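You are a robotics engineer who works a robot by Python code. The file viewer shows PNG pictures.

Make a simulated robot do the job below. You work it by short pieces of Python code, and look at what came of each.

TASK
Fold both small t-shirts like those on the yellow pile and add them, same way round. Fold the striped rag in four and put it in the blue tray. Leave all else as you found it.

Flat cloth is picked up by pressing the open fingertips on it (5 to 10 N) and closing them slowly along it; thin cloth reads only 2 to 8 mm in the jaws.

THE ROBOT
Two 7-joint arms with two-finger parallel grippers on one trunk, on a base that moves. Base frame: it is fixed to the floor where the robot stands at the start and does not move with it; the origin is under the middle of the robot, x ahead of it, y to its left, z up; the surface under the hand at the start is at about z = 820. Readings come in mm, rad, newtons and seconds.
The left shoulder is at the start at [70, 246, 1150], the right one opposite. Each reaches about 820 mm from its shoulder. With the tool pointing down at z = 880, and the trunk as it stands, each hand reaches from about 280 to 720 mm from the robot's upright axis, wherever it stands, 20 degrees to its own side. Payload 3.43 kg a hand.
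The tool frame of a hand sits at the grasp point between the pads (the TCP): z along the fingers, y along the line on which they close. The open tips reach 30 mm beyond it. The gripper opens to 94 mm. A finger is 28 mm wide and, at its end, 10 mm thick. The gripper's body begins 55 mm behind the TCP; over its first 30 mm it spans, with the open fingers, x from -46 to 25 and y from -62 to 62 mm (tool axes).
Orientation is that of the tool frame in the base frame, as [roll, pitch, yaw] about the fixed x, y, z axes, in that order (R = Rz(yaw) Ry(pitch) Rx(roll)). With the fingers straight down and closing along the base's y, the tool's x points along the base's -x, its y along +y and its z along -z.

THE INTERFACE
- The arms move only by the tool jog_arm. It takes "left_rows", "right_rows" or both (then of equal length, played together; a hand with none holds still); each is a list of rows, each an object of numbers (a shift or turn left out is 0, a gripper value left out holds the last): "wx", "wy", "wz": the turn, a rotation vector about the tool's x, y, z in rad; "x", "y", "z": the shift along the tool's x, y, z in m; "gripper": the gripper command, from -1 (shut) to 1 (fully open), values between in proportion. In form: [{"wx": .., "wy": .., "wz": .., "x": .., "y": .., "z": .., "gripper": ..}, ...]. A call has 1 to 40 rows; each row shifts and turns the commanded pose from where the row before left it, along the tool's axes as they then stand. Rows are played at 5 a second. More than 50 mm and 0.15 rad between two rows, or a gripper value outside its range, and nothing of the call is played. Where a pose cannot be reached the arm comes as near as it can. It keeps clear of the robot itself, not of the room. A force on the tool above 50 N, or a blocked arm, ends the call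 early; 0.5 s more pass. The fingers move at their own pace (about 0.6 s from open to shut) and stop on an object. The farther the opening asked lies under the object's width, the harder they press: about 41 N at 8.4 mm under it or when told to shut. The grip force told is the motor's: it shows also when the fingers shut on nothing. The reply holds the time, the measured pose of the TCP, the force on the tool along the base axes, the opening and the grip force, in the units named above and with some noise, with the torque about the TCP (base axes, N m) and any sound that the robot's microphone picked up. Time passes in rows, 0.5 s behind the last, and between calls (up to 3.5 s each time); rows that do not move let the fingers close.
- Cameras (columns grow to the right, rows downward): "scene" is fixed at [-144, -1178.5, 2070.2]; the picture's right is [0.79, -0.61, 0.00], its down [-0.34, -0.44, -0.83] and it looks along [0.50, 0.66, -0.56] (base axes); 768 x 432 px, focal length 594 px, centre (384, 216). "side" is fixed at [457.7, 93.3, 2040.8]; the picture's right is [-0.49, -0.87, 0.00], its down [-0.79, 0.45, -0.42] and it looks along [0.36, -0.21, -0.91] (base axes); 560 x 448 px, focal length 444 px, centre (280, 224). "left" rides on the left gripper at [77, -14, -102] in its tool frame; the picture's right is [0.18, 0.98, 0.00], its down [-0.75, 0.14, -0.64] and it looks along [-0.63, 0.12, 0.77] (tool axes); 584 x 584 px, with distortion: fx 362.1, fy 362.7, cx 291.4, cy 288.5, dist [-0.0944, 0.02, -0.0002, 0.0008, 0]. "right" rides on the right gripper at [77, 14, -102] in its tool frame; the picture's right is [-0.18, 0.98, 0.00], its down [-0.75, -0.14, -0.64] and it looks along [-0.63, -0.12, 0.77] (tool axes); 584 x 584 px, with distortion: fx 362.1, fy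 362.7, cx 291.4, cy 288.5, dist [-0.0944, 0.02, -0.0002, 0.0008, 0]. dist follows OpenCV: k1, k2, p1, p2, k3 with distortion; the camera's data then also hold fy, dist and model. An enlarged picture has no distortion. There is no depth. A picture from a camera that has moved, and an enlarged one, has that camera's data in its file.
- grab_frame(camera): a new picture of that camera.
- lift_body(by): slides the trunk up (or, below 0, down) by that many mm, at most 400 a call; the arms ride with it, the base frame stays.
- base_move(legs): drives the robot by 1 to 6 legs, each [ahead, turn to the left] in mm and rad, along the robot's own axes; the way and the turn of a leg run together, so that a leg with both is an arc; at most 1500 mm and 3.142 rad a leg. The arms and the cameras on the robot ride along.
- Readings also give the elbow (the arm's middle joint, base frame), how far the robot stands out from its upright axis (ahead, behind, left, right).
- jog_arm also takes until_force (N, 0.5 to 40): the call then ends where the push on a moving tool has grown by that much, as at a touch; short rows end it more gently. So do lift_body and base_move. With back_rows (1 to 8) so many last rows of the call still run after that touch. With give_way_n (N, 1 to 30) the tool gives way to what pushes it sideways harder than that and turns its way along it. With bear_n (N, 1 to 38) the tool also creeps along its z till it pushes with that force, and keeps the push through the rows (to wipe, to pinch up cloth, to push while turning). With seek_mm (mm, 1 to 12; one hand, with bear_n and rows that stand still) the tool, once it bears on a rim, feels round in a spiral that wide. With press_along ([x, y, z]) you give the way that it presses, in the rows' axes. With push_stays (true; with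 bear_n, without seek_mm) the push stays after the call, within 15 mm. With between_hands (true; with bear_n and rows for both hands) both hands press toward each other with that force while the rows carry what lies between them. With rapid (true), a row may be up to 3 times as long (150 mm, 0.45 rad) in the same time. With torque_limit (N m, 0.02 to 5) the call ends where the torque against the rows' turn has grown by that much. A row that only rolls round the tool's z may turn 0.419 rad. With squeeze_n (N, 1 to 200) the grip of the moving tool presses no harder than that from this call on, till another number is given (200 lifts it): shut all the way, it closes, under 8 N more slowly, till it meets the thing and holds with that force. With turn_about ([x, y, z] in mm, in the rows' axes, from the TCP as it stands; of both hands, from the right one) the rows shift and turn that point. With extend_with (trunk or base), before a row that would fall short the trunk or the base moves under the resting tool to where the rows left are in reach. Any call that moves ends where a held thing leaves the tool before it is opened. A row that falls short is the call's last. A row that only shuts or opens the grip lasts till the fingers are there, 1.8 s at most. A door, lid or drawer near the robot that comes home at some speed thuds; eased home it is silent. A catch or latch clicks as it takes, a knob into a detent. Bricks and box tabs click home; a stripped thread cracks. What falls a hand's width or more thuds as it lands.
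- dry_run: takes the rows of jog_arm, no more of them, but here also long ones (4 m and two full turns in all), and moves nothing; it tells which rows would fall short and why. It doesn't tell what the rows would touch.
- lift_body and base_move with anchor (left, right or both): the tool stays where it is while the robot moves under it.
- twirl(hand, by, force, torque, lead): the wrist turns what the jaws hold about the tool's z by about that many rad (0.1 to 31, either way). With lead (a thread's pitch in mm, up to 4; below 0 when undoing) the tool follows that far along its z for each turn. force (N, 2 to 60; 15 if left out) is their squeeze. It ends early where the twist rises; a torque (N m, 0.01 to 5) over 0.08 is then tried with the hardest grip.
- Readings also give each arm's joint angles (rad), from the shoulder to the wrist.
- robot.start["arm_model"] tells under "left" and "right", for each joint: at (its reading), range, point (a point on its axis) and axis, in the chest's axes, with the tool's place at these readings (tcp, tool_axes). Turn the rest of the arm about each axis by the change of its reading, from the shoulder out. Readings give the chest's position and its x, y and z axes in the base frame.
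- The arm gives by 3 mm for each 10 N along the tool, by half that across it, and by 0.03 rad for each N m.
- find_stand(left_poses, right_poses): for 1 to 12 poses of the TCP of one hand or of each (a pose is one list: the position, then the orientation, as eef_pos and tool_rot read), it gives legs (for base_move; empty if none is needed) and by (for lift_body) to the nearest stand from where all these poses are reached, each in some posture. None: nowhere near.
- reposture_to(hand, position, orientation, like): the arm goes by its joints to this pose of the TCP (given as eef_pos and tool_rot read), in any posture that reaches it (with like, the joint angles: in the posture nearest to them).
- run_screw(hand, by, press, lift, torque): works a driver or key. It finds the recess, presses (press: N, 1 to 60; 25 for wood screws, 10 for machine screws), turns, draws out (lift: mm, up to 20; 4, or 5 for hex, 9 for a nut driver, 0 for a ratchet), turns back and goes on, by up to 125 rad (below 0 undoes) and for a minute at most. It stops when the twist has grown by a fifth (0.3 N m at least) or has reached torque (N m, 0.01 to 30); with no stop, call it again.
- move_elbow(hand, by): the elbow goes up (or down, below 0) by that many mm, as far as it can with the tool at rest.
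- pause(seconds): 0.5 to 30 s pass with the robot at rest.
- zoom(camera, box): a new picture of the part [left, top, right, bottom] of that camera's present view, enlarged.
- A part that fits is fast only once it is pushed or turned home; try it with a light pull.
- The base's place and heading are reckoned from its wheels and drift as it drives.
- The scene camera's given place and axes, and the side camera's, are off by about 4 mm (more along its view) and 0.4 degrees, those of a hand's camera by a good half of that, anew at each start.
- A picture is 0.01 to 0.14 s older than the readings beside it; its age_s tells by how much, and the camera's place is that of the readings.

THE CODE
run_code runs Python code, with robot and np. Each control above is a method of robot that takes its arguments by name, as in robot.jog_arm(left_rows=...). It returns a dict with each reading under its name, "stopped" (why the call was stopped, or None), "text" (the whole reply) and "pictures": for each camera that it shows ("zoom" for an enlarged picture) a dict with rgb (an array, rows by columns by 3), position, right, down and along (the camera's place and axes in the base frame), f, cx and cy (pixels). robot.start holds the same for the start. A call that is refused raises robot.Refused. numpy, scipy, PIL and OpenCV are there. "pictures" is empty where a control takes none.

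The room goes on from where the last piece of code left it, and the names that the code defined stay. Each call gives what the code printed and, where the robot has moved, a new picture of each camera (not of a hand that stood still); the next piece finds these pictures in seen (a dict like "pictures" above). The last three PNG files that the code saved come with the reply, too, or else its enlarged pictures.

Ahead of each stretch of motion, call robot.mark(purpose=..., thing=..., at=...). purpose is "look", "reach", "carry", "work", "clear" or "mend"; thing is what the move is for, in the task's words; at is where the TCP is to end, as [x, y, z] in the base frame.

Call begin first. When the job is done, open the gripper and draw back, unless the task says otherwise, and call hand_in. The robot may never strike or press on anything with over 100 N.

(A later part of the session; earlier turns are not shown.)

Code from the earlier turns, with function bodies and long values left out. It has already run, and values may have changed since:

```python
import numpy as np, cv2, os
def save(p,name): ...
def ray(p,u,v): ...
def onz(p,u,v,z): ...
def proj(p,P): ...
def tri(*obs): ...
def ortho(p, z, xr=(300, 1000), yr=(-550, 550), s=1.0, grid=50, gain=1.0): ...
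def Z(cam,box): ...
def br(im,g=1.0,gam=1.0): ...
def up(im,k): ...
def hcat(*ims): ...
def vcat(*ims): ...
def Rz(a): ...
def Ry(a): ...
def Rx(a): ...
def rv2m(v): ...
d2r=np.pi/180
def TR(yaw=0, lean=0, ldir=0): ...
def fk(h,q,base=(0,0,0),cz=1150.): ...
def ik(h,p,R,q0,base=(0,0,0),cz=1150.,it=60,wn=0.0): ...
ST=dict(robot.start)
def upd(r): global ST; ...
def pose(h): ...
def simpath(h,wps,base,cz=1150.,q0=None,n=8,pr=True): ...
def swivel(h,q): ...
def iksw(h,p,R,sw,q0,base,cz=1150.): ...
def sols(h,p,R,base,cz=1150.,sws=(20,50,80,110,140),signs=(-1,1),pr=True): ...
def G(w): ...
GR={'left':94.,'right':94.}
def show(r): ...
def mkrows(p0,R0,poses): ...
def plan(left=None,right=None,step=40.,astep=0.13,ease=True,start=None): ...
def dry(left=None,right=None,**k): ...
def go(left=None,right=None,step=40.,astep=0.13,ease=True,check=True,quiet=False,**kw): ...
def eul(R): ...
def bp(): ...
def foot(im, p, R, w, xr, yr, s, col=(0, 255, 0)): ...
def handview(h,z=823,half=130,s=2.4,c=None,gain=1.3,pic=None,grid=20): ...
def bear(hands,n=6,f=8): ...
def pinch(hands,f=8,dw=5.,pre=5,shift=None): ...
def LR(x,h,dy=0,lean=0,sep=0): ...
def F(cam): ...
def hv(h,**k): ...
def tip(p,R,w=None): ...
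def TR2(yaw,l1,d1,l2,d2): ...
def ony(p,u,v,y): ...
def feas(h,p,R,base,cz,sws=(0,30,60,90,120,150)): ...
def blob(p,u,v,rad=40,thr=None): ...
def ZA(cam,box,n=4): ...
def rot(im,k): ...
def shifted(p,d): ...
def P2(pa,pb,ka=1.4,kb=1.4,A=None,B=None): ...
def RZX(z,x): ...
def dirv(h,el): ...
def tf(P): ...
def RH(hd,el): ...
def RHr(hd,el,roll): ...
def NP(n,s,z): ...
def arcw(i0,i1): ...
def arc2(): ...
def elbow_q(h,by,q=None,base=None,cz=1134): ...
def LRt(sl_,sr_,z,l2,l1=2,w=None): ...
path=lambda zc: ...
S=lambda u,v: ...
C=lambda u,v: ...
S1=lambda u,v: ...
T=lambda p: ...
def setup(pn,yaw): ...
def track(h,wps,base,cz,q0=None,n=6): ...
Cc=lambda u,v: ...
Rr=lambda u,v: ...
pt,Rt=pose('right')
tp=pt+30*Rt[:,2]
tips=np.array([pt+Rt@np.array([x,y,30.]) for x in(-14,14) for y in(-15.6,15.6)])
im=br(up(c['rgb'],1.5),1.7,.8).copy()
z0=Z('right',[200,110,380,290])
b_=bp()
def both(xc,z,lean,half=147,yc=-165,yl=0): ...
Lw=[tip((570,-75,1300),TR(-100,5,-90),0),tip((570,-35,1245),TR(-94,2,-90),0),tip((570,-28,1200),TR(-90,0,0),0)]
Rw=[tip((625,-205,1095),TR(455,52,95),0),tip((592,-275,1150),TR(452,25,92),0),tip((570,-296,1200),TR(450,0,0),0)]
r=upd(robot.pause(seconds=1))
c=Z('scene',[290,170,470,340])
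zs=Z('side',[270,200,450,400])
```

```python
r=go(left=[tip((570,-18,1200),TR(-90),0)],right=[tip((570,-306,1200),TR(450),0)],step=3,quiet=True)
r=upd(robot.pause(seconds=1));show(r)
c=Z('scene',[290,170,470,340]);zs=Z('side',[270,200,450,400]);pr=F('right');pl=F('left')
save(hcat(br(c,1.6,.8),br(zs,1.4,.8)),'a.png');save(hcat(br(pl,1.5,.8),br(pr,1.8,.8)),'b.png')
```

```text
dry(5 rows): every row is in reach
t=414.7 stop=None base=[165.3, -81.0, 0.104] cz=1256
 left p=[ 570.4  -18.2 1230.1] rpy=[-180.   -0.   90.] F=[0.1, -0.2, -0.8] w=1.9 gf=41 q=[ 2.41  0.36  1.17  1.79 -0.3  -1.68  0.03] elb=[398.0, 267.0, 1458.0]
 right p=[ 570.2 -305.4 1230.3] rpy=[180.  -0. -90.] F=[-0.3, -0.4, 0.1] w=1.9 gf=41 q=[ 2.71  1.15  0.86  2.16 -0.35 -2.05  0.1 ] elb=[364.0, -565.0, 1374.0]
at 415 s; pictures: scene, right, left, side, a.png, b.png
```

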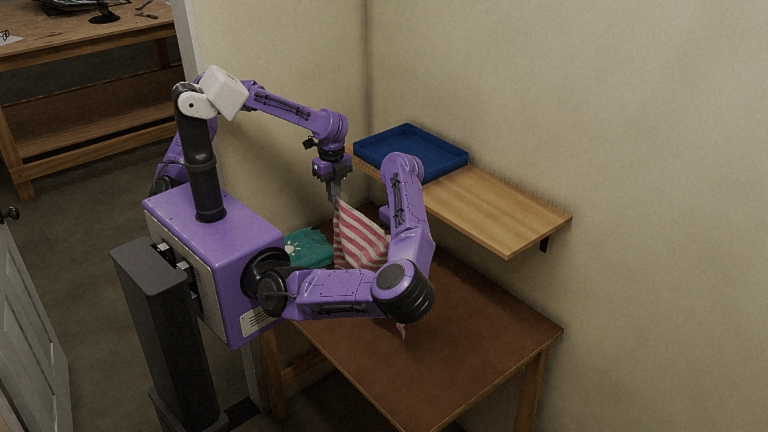

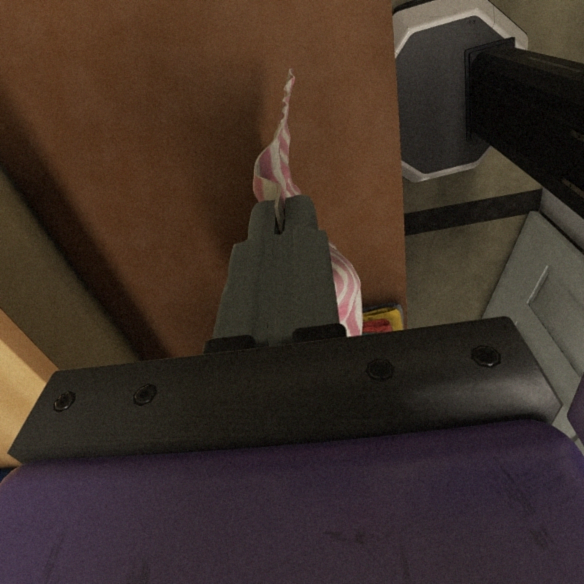

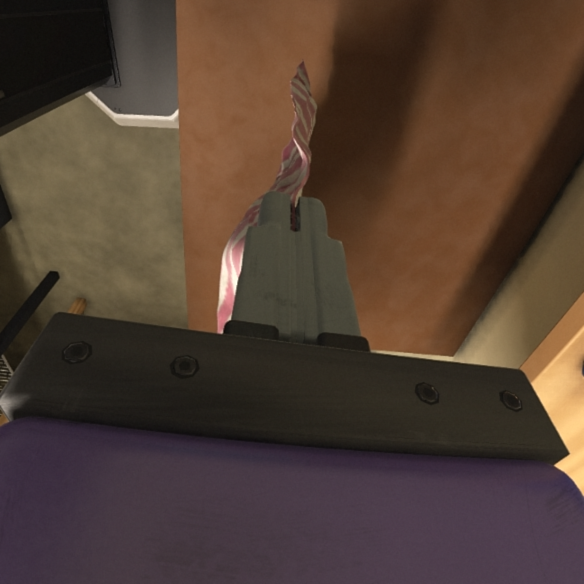

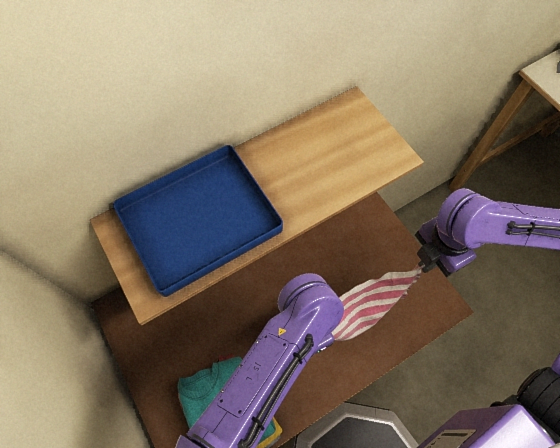

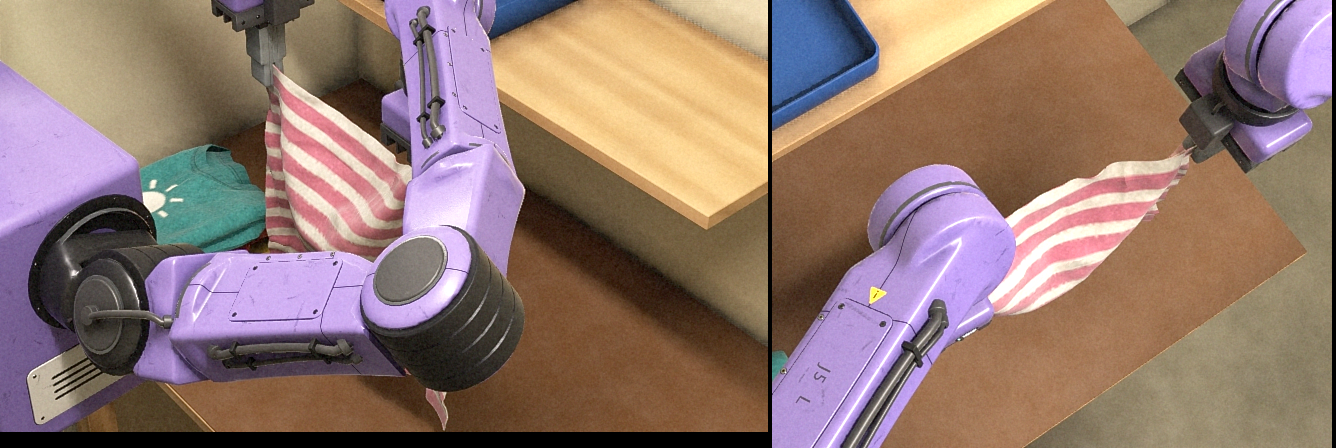

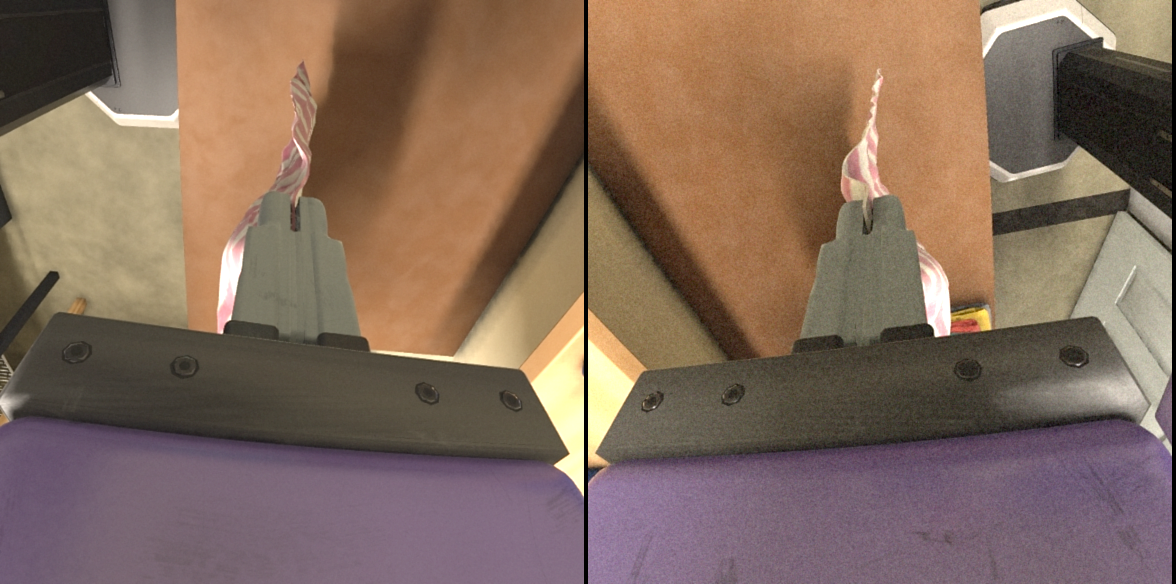

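```python
def onx(p,u,v,x):
    o=np.array(p['position'],float);d=onz(p,u,v,0)-o;return o+d*(x-o[0])/d[0]
c=ZA('scene',[320,185,400,265],1);zs=Z('side',[325,245,435,345]);pr=F('right');c2=Z('scene',[380,305,430,350])
save(hcat(br(c,1.6,.8),br(zs,1.4,.8)),'a.png');save(hcat(br(c2,1.6,.8),br(pr,1.8,.8)),'b.png')
```

```text
at 415 s; pictures: a.png, b.png
```

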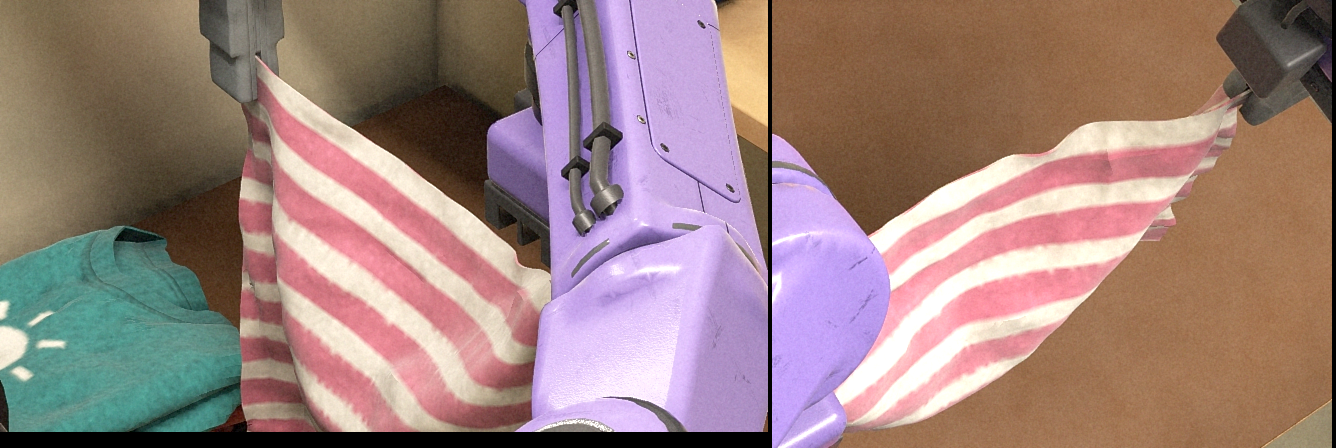

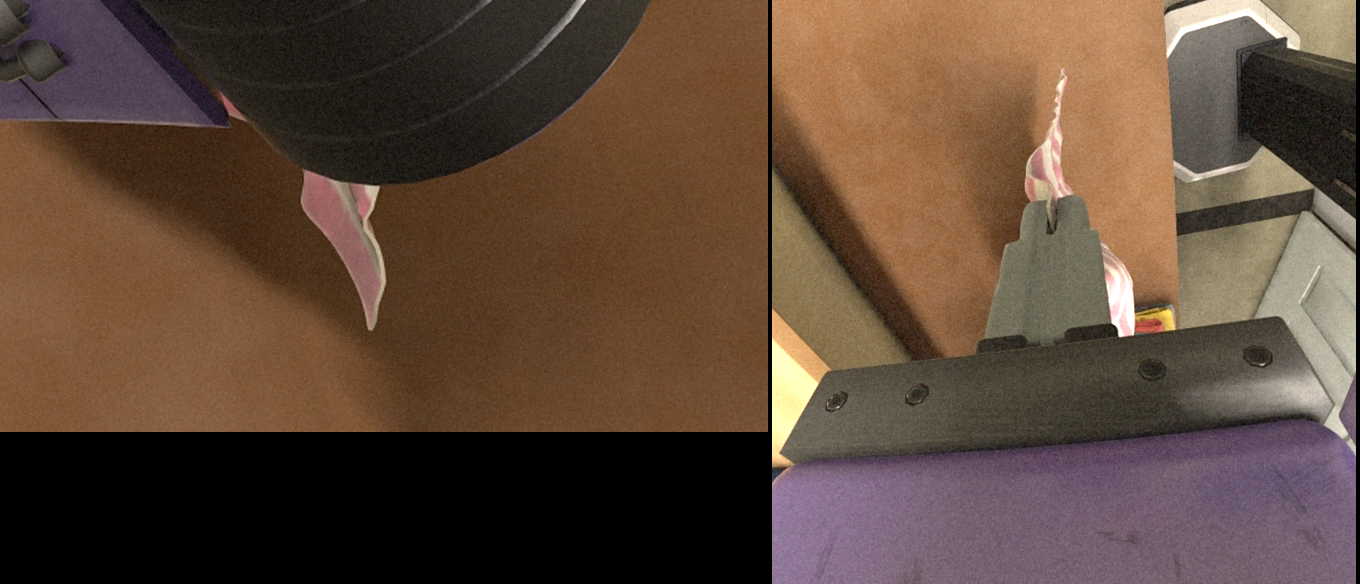

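```python
print('bottom R',tri((c2,371-35,331-5),(pr,291,69)))
off=np.array([3.6,0.55])*5.4
sc=np.array([(258,57),(300,98),(350,128),(400,163),(460,207),(515,252),(518,266),(550,272)],float)-off
dense=np.vstack([np.linspace(sc[i],sc[i+1],15) for i in range(len(sc)-1)])
P=[]
for uv in [(98,235),(168,182),(233,157),(276,150)]:
    best=min((tri((zs,*uv),(c,*d)) for d in dense),key=lambda t:t[1][0]);print(uv,best);P.append(best[0])
print(onx(c,*sc[0],570))
```

```text
bottom R (array([ 563.9, -329.2,  931.7]), [1.1, 1.1])
(98, 235) (array([ 602.3, -122.8, 1187.2]), [0.1, 0.1])
(168, 182) (array([ 608.4, -165. , 1179.7]), [0.0, 0.0])
(233, 157) (array([ 602.5, -194.7, 1185.9]), [0.1, 0.1])
(276, 150) (array([ 595.1, -211.9, 1190. ]), [0.0, 0.0])
[ 570.   -27.  1223.8]
at 415 s; pictures: none, as the robot has not moved
```

```python
robot.mark(purpose='work',thing='striped rag: lay its lower half flat on the table',at=[815,-162,925])
def both(xc,z,lean,half=156,yc=-162,w=0,yaw=0):
    d=Rz(yaw*d2r)@np.array([0,half,0.]);c0=np.array([xc,yc,z],float)
    return tip(c0+d,TR(-90+yaw,lean,yaw),w),tip(c0-d,TR(450+yaw,lean,yaw),w)
W=[both(548,1150,0,153),both(545,1108,0),both(590,1065,6),both(670,1005,20),both(760,945,34),both(838,905,42)]
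Lw=[w[0] for w in W];Rw=[w[1] for w in W]
W2=[both(800,922,42),both(750,925,44),both(700,903,46),both(660,868,48),both(632,838,50)]
print(dry(left=Lw+[w[0] for w in W2],right=Rw+[w[1] for w in W2]))
print(track('left',[w[:2] for w in Lw],bp(),1258))
r=go(left=Lw,right=Rw,step=16,astep=0.08)
zs=ZA('side',[230,230,430,400],3);save(ortho(zs,823,(440,900),(-440,100),2,20,1.3),'a.png')
```

```text
dry(19 rows): every row is in reach
True
(np.float64(94.27358110892226), array([ 412.,  284., 1434.]))
dry(29 rows): every row is in reach
t=421.2 stop=None base=[165.3, -81.0, 0.104] cz=1258
 left p=[816.6  -5.4 927.6] rpy=[138.   0.  90.] F=[0.9, 1.4, 0.3] w=1.9 gf=41 q=[ 1.68  0.03  0.78  1.23 -1.95 -0.77  0.29] elb=[501.0, 188.0, 1268.0]
 right p=[ 817.8 -317.9  926.9] rpy=[-138.   -0.  -90.] F=[0.4, -0.1, 0.4] w=1.9 gf=41 q=[ 1.7   0.85  0.84  1.65 -2.31 -0.75  0.2 ] elb=[489.0, -500.0, 1265.0]
left joints allow a turn about the tool's z of: [3.491, -3.665]
right joints allow a turn about the tool's z of: [3.142, -4.363]
at 421 s; pictures: scene, right, left, side, a.png
```

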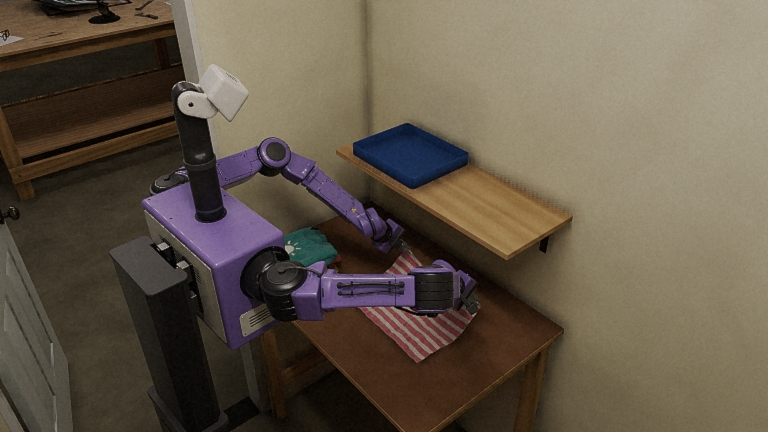

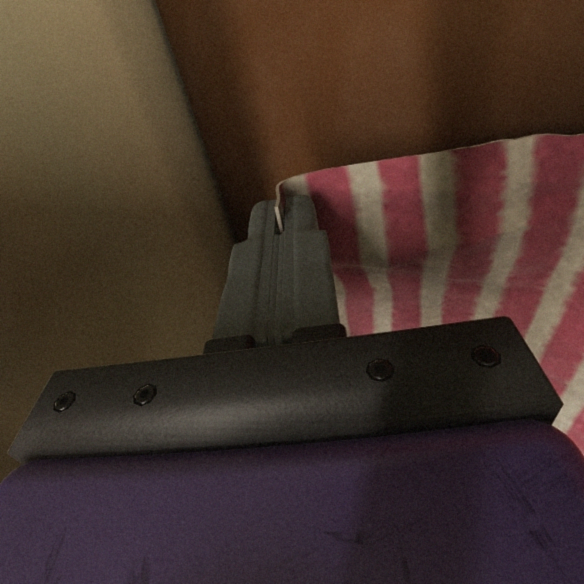

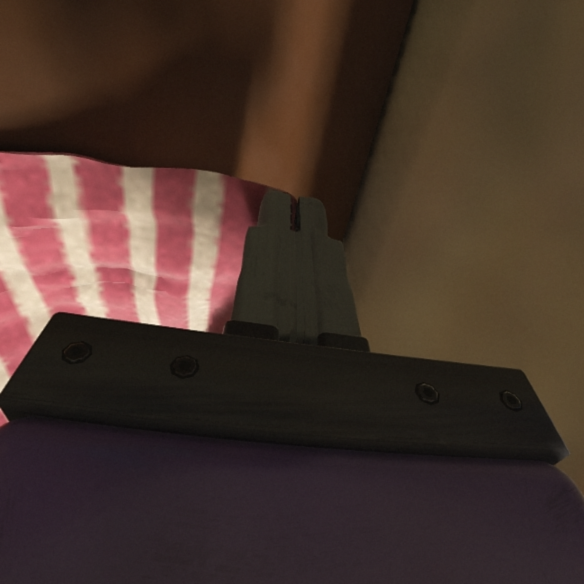

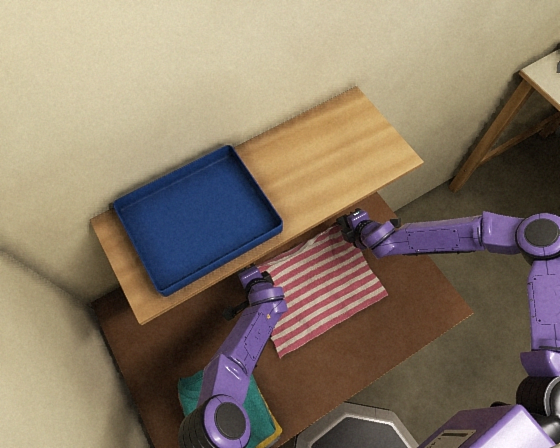

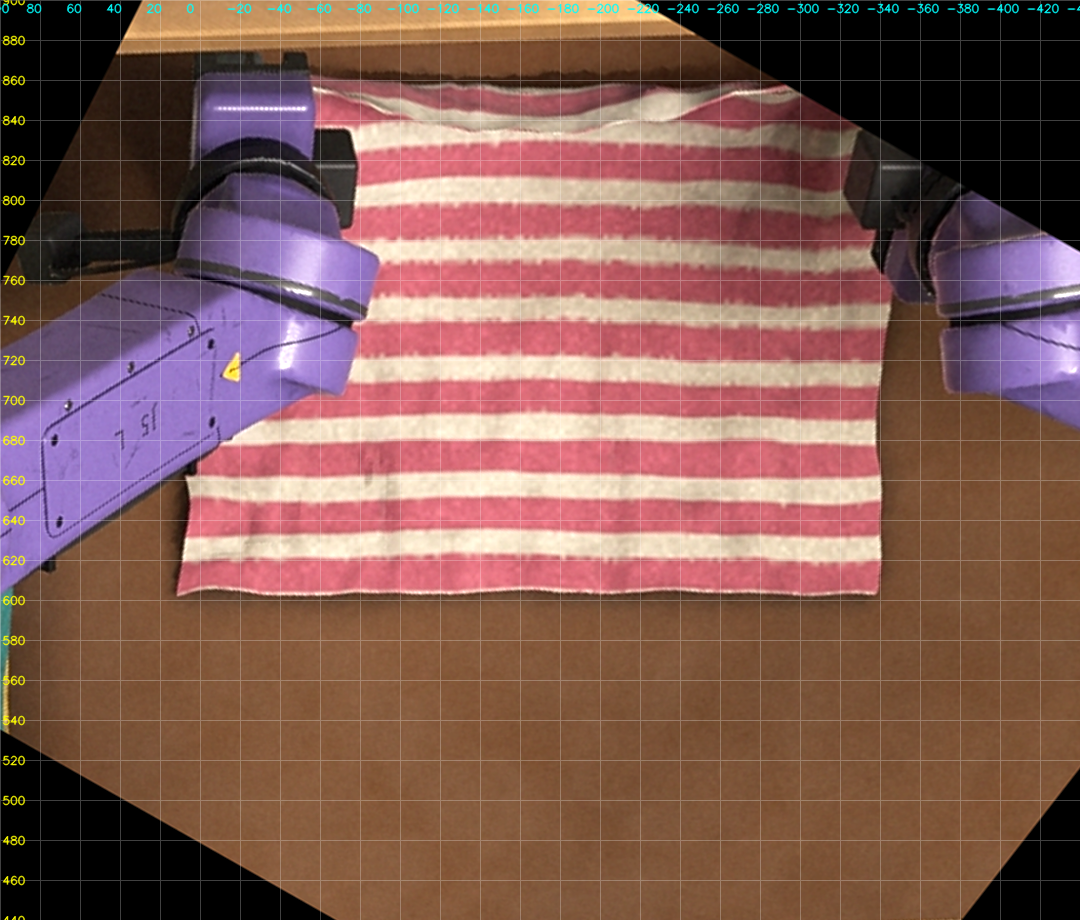

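```python
robot.mark(purpose='work',thing='striped rag: first fold',at=[608,-160,857])
W2=[both(800,922,42,156.5,-161),both(750,926,44,157,-160.5),both(700,904,46,157,-160.5),both(660,869,48,157,-160.5),both(630,838,50,157,-160.5)]
r=go(left=[w[0] for w in W2],right=[w[1] for w in W2],step=14,astep=0.08)
zs=ZA('side',[230,230,430,400],3);save(ortho(zs,824,(520,820),(-400,80),2.2,20,1.3),'a.png')
save(hcat(br(Z('left',[130,60,480,340]),1.5,.8),br(Z('right',[110,60,460,340]),1.8,.8)),'b.png')
```

```text
dry(19 rows): every row is in reach
t=425.8 stop=None base=[165.3, -81.0, 0.104] cz=1257
 left p=[608.   -3.1 856.7] rpy=[130.  -0.  90.] F=[0.7, 1.7, -0.1] w=1.9 gf=41 q=[ 1.56  0.11  0.68  1.9  -2.42 -1.48  1.23] elb=[498.0, 214.0, 1232.0]
 right p=[ 607.2 -318.1  857.5] rpy=[-130.    0.  -90.] F=[0.4, -0.4, 1.2] w=1.9 gf=41 q=[ 1.81  0.53  0.14  2.19 -2.85 -1.42  1.57] elb=[527.0, -434.0, 1289.0]
left joints allow a turn about the tool's z of: [1.571, -2.443]
right joints allow a turn about the tool's z of: [1.396, -2.094]
at 426 s; pictures: scene, right, left, side, a.png, b.png
```

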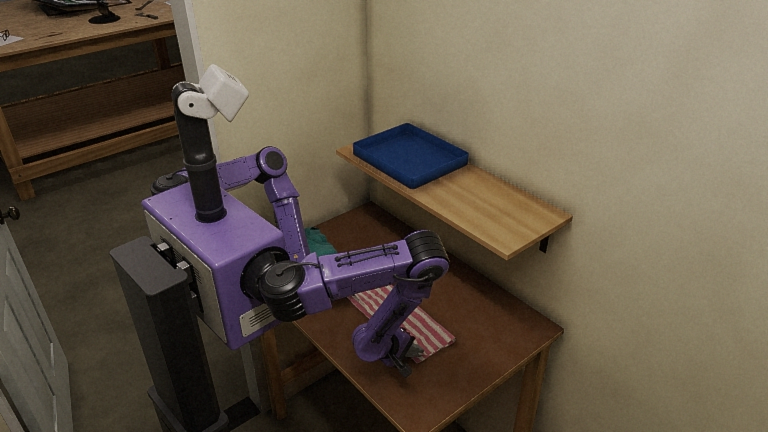

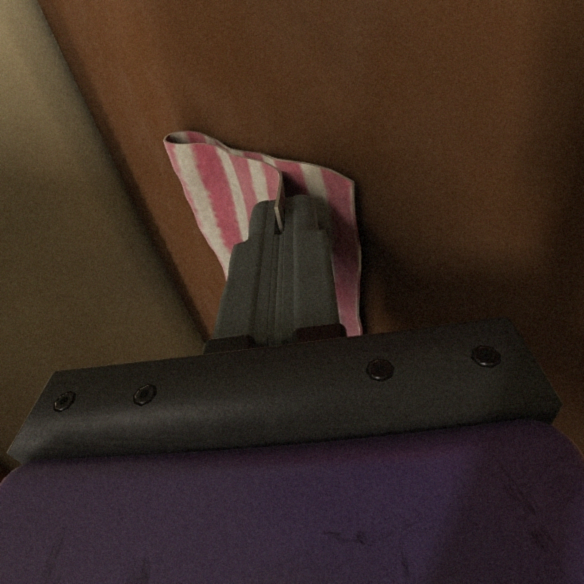

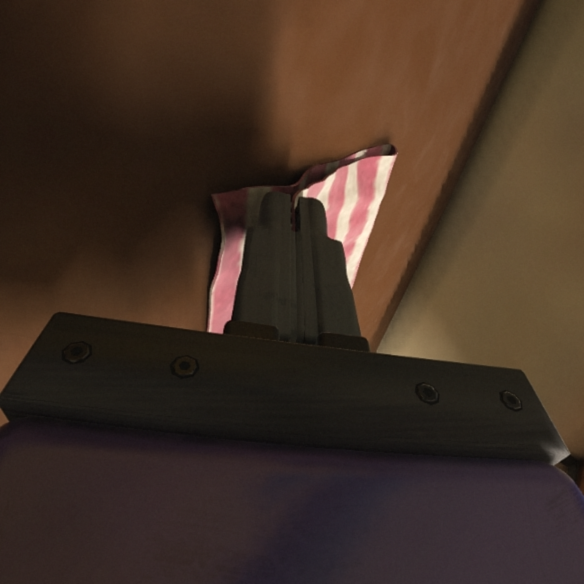

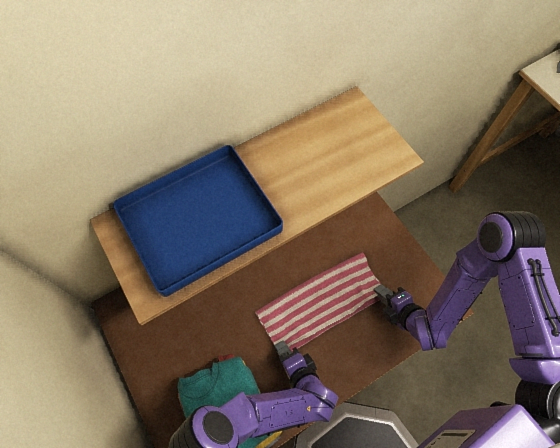

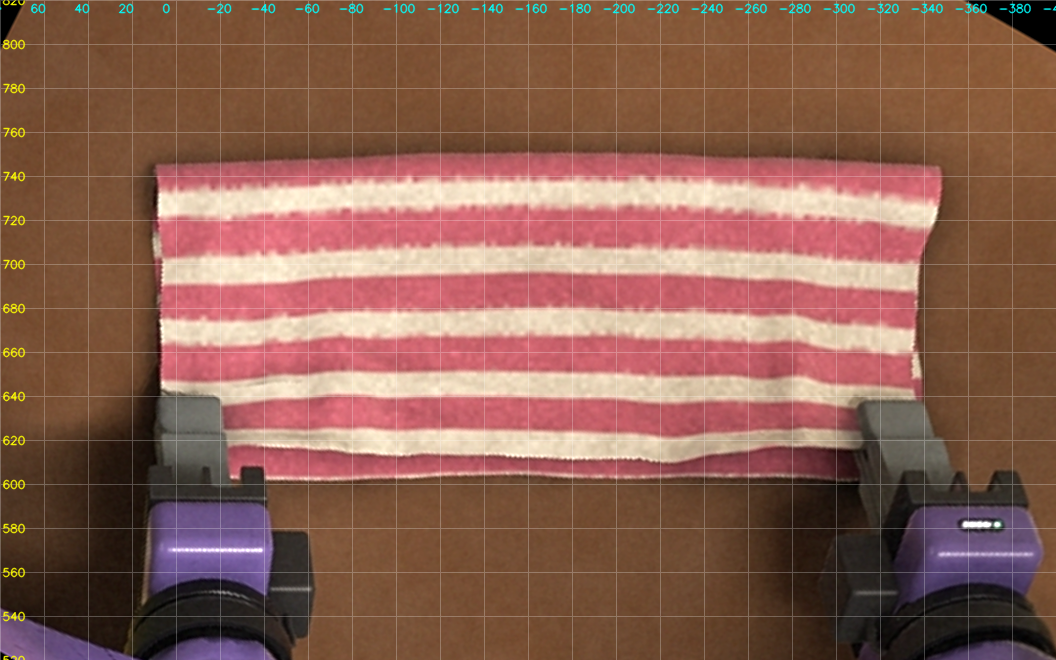

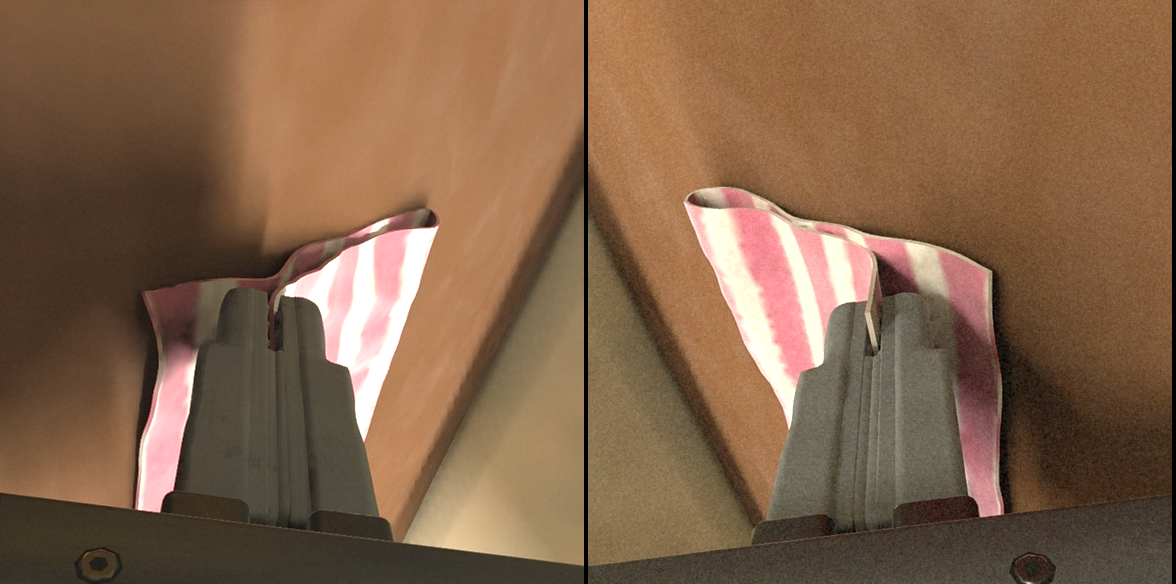

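```python
robot.mark(purpose='clear',thing='striped rag: let go of its corners',at=[595,-160,915])
W=[both(630,839,50,157,-160.5,13),both(608,839,50,157,-160.5,13),both(590,845,46,157,-160.5,14)]
Lw=[w[0] for w in W]+[((625,-5,925),TR(-115,12,0),40)]
Rw=[w[1] for w in W]+[((585,-320,925),TR(425,12,0),40)]
r=go(left=Lw,right=Rw,step=[10,12,15,35],astep=0.13,ease=False)
zs=ZA('side',[230,230,430,400],3);save(ortho(zs,824,(520,820),(-400,80),2.2,20,1.3),'a.png')
save(hcat(br(Z('left',[130,60,480,340]),1.5,.8),br(Z('right',[110,60,460,340]),1.8,.8)),'b.png')
```

```text
dry(10 rows): every row is in reach
t=428.5 stop=None base=[165.3, -81.0, 0.104] cz=1257
 left p=[625.2  -4.2 924.5] rpy=[169.  -5.  65.] F=[0.2, 0.8, -1.1] w=40.5 gf=0 q=[ 1.94  0.14  0.76  1.79 -1.35 -0.86 -0.29] elb=[485.0, 219.0, 1340.1]
 right p=[ 585.2 -319.7  925.3] rpy=[-169.    5. -115.] F=[0.2, -0.3, 0.0] w=40.1 gf=0 q=[ 2.37  0.24 -0.03  2.28 -2.32 -0.22  1.19] elb=[485.0, -365.0, 1438.0]
left joints allow a turn about the tool's z of: [2.618, -3.665]
right joints allow a turn about the tool's z of: [2.443, -4.712]
at 429 s; pictures: scene, right, left, side, a.png, b.png
```

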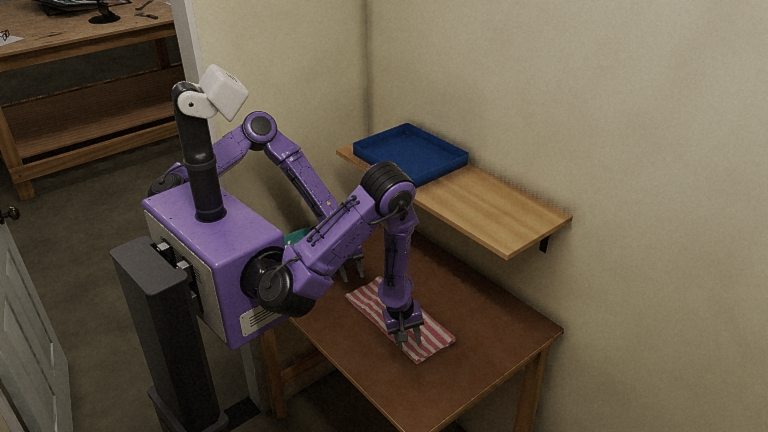

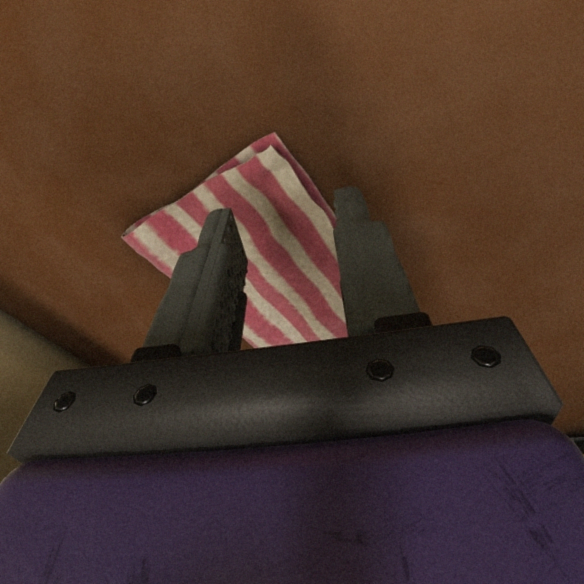

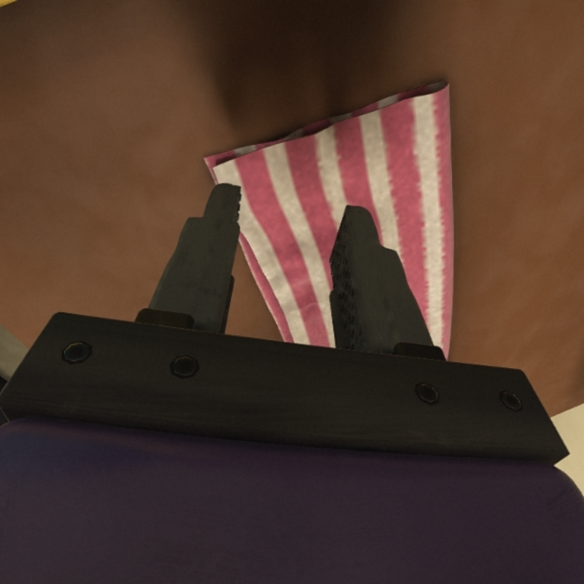

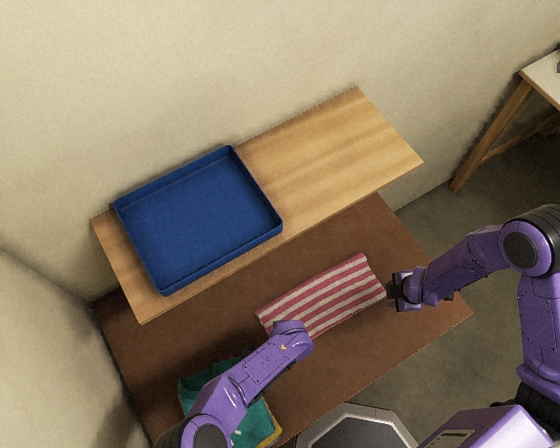

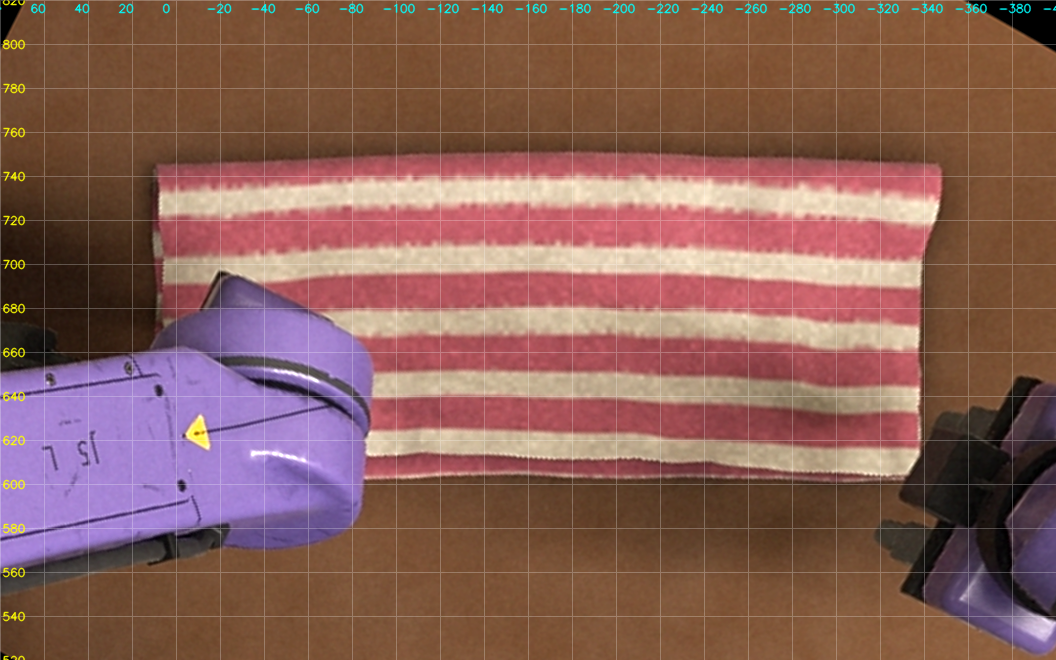

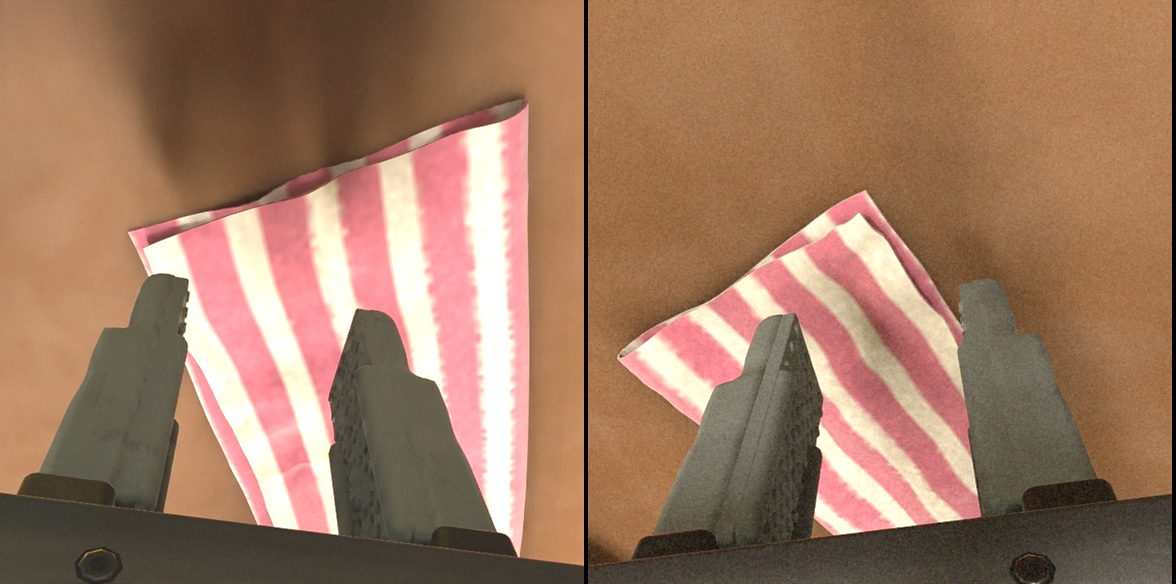

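```python
b6=(167,-81,-0.25)
RLp=TR(-180,1,180);RRp=TR(360,1,0)
ql=np.array(ST['left_joint angles']);qr=np.array(ST['right_joint angles'])
ql=simpath('left',[((700,-140,915),TR(-165)),((740,-166,880),RLp),((740,-166,852),RLp),((715,-166,950),TR(-180,10,0)),((640,-110,1080),TR(-160,8,0)),((610,-100,1380),TR(-120,20,-10))],b6,1258,q0=ql)
qr=simpath('right',[((585,-320,925),TR(425,12,0)),((600,-230,915),TR(385)),((615,-166,880),RRp),((615,-166,852),RRp),((590,-166,950),TR(360,10,0)),((523,-153,1080),TR(380,8,0)),((548,-208,1380),TR(420,20,-10))],b6,1258,q0=qr)
def tray(xc,z,lean,yc=35,half=62.5,yaw=2,w=0): return both(xc,z,lean,half,yc,w,yaw)
for b7 in [(250,-62,0.2),(280,-56,0.2)]:
    W=[tray(860,1400,35),tray(965,1365,50),tray(955,1335,50),tray(900,1280,50),tray(835,1230,50)]
    print(b7);simpath('left',[w[0][:2] for w in W],b7,1258,q0=ql);simpath('right',[w[1][:2] for w in W],b7,1258,q0=qr)
print(ST['stands out'])
```

```text
left [ 700. -140.  915.] q [ 1.71  0.27  0.91  1.4  -0.97 -1.17 -1.3 ] err 0/0.00 worst 0 elbow [ 585.  122. 1280.] wrist [ 700. -140. 1105.]
left [ 740. -166.  880.] q [ 1.52  0.13  1.01  1.02 -0.93 -1.26 -1.72] err 0/0.00 worst 0 elbow [ 579.   82. 1226.] wrist [ 743. -166. 1070.]
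left [ 740. -166.  852.] q [ 1.45  0.1   1.    0.94 -0.95 -1.23 -1.76] err 0/0.00 worst 0 elbow [ 574.   73. 1207.] wrist [ 743. -166. 1042.]
left [ 715. -166.  950.] q [ 1.79  0.21  0.92  1.45 -1.12 -1.15 -1.4 ] err 0/0.00 worst 0 elbow [ 581.  107. 1304.] wrist [ 682. -166. 1137.]
left [ 640. -110. 1080.] q [ 2.22  0.45  0.91  1.93 -0.89 -1.28 -0.95] err 0/0.00 worst 0 elbow [ 541.  187. 1408.] wrist [ 614. -110. 1268.]
left [ 610. -100. 1380.] q [ 2.86  0.43  0.97  1.72 -0.24 -1.72 -0.37] err 0/0.00 worst 0 elbow [ 408.  215. 1516.] wrist [ 546.  -89. 1559.]
right [ 585. -320.  925.] q [ 2.31 -0.37  0.12  1.95 -2.26  0.18  1.18] err 0/0.00 worst 0 elbow [ 412. -287. 1417.] wrist [ 545. -320. 1111.]
right [ 600. -230.  915.] q [ 2.24 -0.4   0.2   1.71 -2.86  0.52  2.49] err 20/0.15 worst 20 elbow [ 422. -278. 1398.] wrist [ 601. -265. 1114.]
right [ 615. -166.  880.] q [ 2.1  -0.4   0.22  1.56 -2.86  0.48  3.  ] err 54/0.23 worst 54 elbow [ 438. -281. 1367.] wrist [ 620. -245. 1087.]
right [ 615. -166.  852.] q [ 2.   -0.4   0.18  1.5  -2.86  0.45  3.  ] err 60/0.23 worst 60 elbow [ 448. -285. 1342.] wrist [ 620. -251. 1056.]
right [ 590. -166.  950.] q [ 2.44 -0.4   0.4   1.86 -2.79  0.3   3.  ] err 37/0.16 worst 56 elbow [ 389. -264. 1440.] wrist [ 565. -217. 1159.]
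right [ 523. -153. 1080.] q [ 2.97 -0.4   0.66  2.09 -2.86  0.64  2.79] err 7/0.11 worst 34 elbow [ 272. -228. 1510.] wrist [ 498. -165. 1269.]
right [ 548. -208. 1380.] q [ 2.97 -0.4   0.26  1.68 -2.86  1.51  1.62] err 151/0.58 worst 153 elbow [ 275. -239. 1513.] wrist [ 597. -241. 1417.]
(250, -62, 0.2)
left [ 840.6   96.9 1424.6] q [ 2.52  0.13  0.99  1.03 -0.48 -1.51 -0.55] err 0/0.00 worst 0 elbow [ 446.  241. 1485.] wrist [ 732.   93. 1580.]
left [ 939.9   96.7 1384.3] q [ 2.34  0.02  0.91  0.89 -0.79 -1.08 -0.66] err 0/0.00 worst 0 elbow [ 490.  220. 1446.] wrist [ 794.   92. 1506.]
left [ 929.9   96.7 1354.3] q [ 2.38  0.06  0.86  1.06 -0.87 -0.97 -0.58] err 0/0.00 worst 0 elbow [ 480.  232. 1455.] wrist [ 784.   92. 1476.]
left [ 874.9   96.7 1299.3] q [ 2.56  0.14  0.73  1.5  -1.05 -0.76 -0.34] err 0/0.00 worst 0 elbow [ 440.  249. 1487.] wrist [ 729.   92. 1421.]
left [ 809.9   96.7 1249.3] q [ 2.74  0.12  0.61  1.86 -1.28 -0.58 -0.03] err 0/0.00 worst 0 elbow [ 398.  238. 1515.] wrist [ 664.   92. 1371.]
right [ 845.   -28.1 1424.6] q [ 2.92 -0.4  -0.21  1.25 -2.86  1.3   1.35] err 39/0.29 worst 39 elbow [ 432. -167. 1514.] wrist [ 753. -110. 1593.]
right [ 944.2  -28.3 1384.3] q [ 2.69 -0.4  -0.25  1.18 -2.86  0.83  1.54] err 46/0.18 worst 46 elbow [ 487. -157. 1488.] wrist [ 816.  -96. 1516.]
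right [ 934.2  -28.3 1354.3] q [ 2.74 -0.4  -0.16  1.32 -2.86  0.7   1.59] err 41/0.18 worst 45 elbow [ 475. -157. 1494.] wrist [ 804.  -92. 1486.]
right [ 879.2  -28.3 1299.3] q [ 2.93 -0.4   0.05  1.66 -2.86  0.45  1.71] err 28/0.19 worst 39 elbow [ 427. -161. 1512.] wrist [ 744.  -82. 1435.]
right [ 814.2  -28.3 1249.3] q [ 2.97 -0.4   0.21  1.92 -2.86  0.27  1.85] err 39/0.22 worst 39 elbow [ 417. -158. 1513.] wrist [ 698.  -71. 1352.]
(280, -56, 0.2)
left [ 840.6   96.9 1424.6] q [ 2.6   0.19  0.99  1.2  -0.49 -1.48 -0.49] err 0/0.00 worst 0 elbow [ 453.  261. 1498.] wrist [ 732.   93. 1580.]
left [ 939.9   96.7 1384.3] q [ 2.44  0.09  0.91  1.1  -0.84 -1.05 -0.55] err 0/0.00 worst 0 elbow [ 497.  242. 1468.] wrist [ 794.   92. 1506.]
left [ 929.9   96.7 1354.3] q [ 2.47  0.12  0.86  1.24 -0.92 -0.96 -0.48] err 0/0.00 worst 0 elbow [ 489.  251. 1473.] wrist [ 784.   92. 1476.]
left [ 874.9   96.7 1299.3] q [ 2.63  0.18  0.75  1.63 -1.1  -0.77 -0.24] err 0/0.00 worst 0 elbow [ 451.  262. 1499.] wrist [ 729.   92. 1421.]
left [ 809.9   96.7 1249.3] q [ 2.8   0.16  0.65  1.97 -1.34 -0.62  0.07] err 0/0.00 worst 0 elbow [ 410.  252. 1522.] wrist [ 664.   92. 1371.]
right [ 845.   -28.1 1424.6] q [ 2.97 -0.4  -0.16  1.34 -2.86  1.3   1.35] err 34/0.31 worst 34 elbow [ 450. -162. 1517.] wrist [ 775. -102. 1577.]
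right [ 944.2  -28.3 1384.3] q [ 2.83 -0.4  -0.15  1.35 -2.86  0.76  1.55] err 37/0.19 worst 37 elbow [ 483. -155. 1505.] wrist [ 812.  -91. 1516.]
right [ 934.2  -28.3 1354.3] q [ 2.87 -0.4  -0.07  1.47 -2.86  0.65  1.6 ] err 32/0.18 worst 36 elbow [ 473. -155. 1508.] wrist [ 801.  -86. 1487.]
right [ 879.2  -28.3 1299.3] q [ 2.97 -0.4   0.1   1.76 -2.86  0.44  1.73] err 27/0.20 worst 31 elbow [ 448. -155. 1514.] wrist [ 758.  -74. 1414.]
right [ 814.2  -28.3 1249.3] q [ 2.97 -0.4   0.27  2.02 -2.86  0.25  1.88] err 78/0.27 worst 78 elbow [ 446. -151. 1513.] wrist [ 708.  -65. 1321.]
[500.0, 270.0, 330.0, 370.0]
at 429 s; pictures: none, as the robot has not moved
```

```python
for by in (-50,-90):
    qr=elbow_q('right',by,cz=1258);print(by,qr.round(2),fk('right',qr,bp(),1258)[2][3].round())
    qr=simpath('right',[((585,-320,925),TR(425,12,0)),((600,-230,915),TR(385)),((615,-166,880),RRp),((615,-166,852),RRp),((590,-166,950),TR(360,10,0)),((523,-153,1080),TR(380,8,0)),((548,-208,1380),TR(420,20,-10))],b6,1258,q0=qr)
    W=[tray(860,1400,35),tray(965,1365,50),tray(835,1230,50)]
    simpath('right',[w[1][:2] for w in W],(250,-62,0.2),1258,q0=qr)
```

```text
-50 [ 2.3  0.7  0.1  2.3 -1.8 -0.7  0.6] [ 457. -488. 1389.]
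right [ 585. -320.  925.] q [ 2.07  0.34  0.55  1.95 -1.44 -0.66  0.27] err 0/0.00 worst 0 elbow [ 402. -479. 1369.] wrist [ 545. -320. 1111.]
right [ 600. -230.  915.] q [ 1.95  0.07  0.68  1.66 -0.88 -0.86  0.75] err 0/0.00 worst 0 elbow [ 443. -407. 1344.] wrist [ 600. -230. 1105.]
right [ 615. -166.  880.] q [ 1.86 -0.19  0.63  1.45 -0.76 -0.8   1.17] err 0/0.00 worst 0 elbow [ 459. -336. 1316.] wrist [ 612. -166. 1070.]
right [ 615. -166.  852.] q [ 1.79 -0.21  0.6   1.39 -0.79 -0.77  1.16] err 0/0.00 worst 0 elbow [ 463. -331. 1294.] wrist [ 612. -166. 1042.]
right [ 590. -166.  950.] q [ 2.21 -0.21  0.63  1.8  -0.9  -0.58  1.37] err 0/0.00 worst 0 elbow [ 425. -320. 1404.] wrist [ 557. -166. 1137.]
right [ 523. -153. 1080.] q [ 2.48  0.06  0.92  2.07 -0.71 -0.92  1.13] err 0/0.00 worst 0 elbow [ 362. -380. 1476.] wrist [ 497. -153. 1268.]
right [ 548. -208. 1380.] q [ 2.72  0.4   1.24  1.72 -0.28 -1.8   0.44] err 0/0.00 worst 0 elbow [ 272. -452. 1507.] wrist [ 484. -197. 1559.]
right [ 845.   -28.1 1424.6] q [ 2.46  0.26  1.21  1.17 -0.7  -1.8  -0.03] err 0/0.00 worst 0 elbow [ 563. -299. 1474.] wrist [ 736.  -32. 1580.]
right [ 944.2  -28.3 1384.3] q [ 2.31  0.25  1.14  1.13 -1.17 -1.42 -0.14] err 0/0.00 worst 0 elbow [ 593. -291. 1441.] wrist [ 799.  -33. 1506.]
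right [ 814.2  -28.3 1249.3] q [ 2.45  0.4   0.99  1.91 -1.38 -1.36  0.47] err 0/0.00 worst 0 elbow [ 569. -341. 1461.] wrist [ 669.  -33. 1371.]
-90 [ 2.3  0.9  0.3  2.3 -1.8 -0.9  0.5] [ 436. -533. 1348.]
right [ 585. -320.  925.] q [ 1.97  0.47  0.67  1.95 -1.5  -0.82  0.29] err 0/0.00 worst 0 elbow [ 392. -510. 1341.] wrist [ 545. -320. 1111.]
right [ 600. -230.  915.] q [ 1.87  0.15  0.78  1.66 -0.99 -0.97  0.83] err 0/0.00 worst 0 elbow [ 442. -430. 1323.] wrist [ 600. -230. 1105.]
right [ 615. -166.  880.] q [ 1.79 -0.1   0.73  1.45 -0.92 -0.9   1.27] err 0/0.00 worst 0 elbow [ 461. -361. 1298.] wrist [ 612. -166. 1070.]
right [ 615. -166.  852.] q [ 1.72 -0.12  0.7   1.39 -0.95 -0.87  1.26] err 0/0.00 worst 0 elbow [ 464. -354. 1277.] wrist [ 612. -166. 1042.]
right [ 590. -166.  950.] q [ 2.1  -0.09  0.73  1.8  -1.08 -0.74  1.52] err 0/0.00 worst 0 elbow [ 435. -358. 1384.] wrist [ 557. -166. 1137.]
right [ 523. -153. 1080.] q [ 2.37  0.14  0.99  2.07 -0.82 -1.04  1.25] err 0/0.00 worst 0 elbow [ 377. -406. 1454.] wrist [ 497. -153. 1268.]
right [ 548. -208. 1380.] q [ 2.63  0.42  1.33  1.72 -0.32 -1.87  0.52] err 0/0.00 worst 0 elbow [ 287. -461. 1496.] wrist [ 484. -197. 1559.]
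right [ 845.   -28.1 1424.6] q [ 2.39  0.28  1.32  1.17 -0.77 -1.88  0.02] err 0/0.00 worst 0 elbow [ 575. -302. 1462.] wrist [ 736.  -32. 1580.]
right [ 944.2  -28.3 1384.3] q [ 2.23  0.28  1.27  1.13 -1.25 -1.5  -0.12] err 0/0.00 worst 0 elbow [ 604. -295. 1427.] wrist [ 799.  -33. 1506.]
right [ 814.2  -28.3 1249.3] q [ 2.33  0.47  1.11  1.91 -1.42 -1.49  0.49] err 0/0.00 worst 0 elbow [ 589. -353. 1436.] wrist [ 669.  -33. 1371.]
at 429 s; pictures: none, as the robot has not moved
```

```python
robot.mark(purpose='reach',thing='striped rag, on its middle line for the second fold',at=[740,-166,853])
r=upd(robot.move_elbow(hand='right',by=-70));show(r)
if ST['right_elbow'][1]<-440:
    r=upd(robot.base_move(legs=[[0,-0.35]],anchor='right'));show(r)
    pl=F('left');pr=F('right')
    save(hcat(ortho(pl,824,(540,800),(-380,40),1.8,20,1.3),ortho(pr,824,(540,800),(-380,40),1.8,20,1.5)),'a.png')
```

```text
t=429.9 stop=None base=[165.3, -81.0, 0.104] cz=1258
 left p=[624.8  -5.6 924.7] rpy=[169.  -5.  66.] F=[0.0, 0.2, -0.9] w=40.5 gf=0 q=[ 1.93  0.14  0.76  1.79 -1.36 -0.86 -0.29] elb=[486.0, 219.0, 1341.0]
 right p=[ 584.3 -321.2  924.5] rpy=[-169.    5. -115.] F=[-0.1, -0.7, 0.1] w=40.1 gf=0 q=[ 2.3   0.83  0.2   2.27 -1.81 -0.76  0.58] elb=[450.0, -511.0, 1370.0]
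t=433.7 stop=None base=[165.0, -82.9, -0.247] cz=1257
 left p=[ 624.  -167.1  924.2] rpy=[169.  -5.  45.] F=[0.0, 0.1, -1.0] w=40.5 gf=0 q=[ 1.93  0.14  0.76  1.78 -1.34 -0.88 -0.3 ] elb=[570.0, 92.0, 1338.0]
 right p=[ 584.7 -320.6  924.3] rpy=[-169.    5. -115.] F=[-0.7, -1.0, 0.6] w=40.1 gf=0 q=[ 2.03  0.41  0.6   1.96 -1.49 -0.73  0.3 ] elb=[397.0, -495.0, 1356.0]
at 434 s; pictures: scene, left, side, a.png
```

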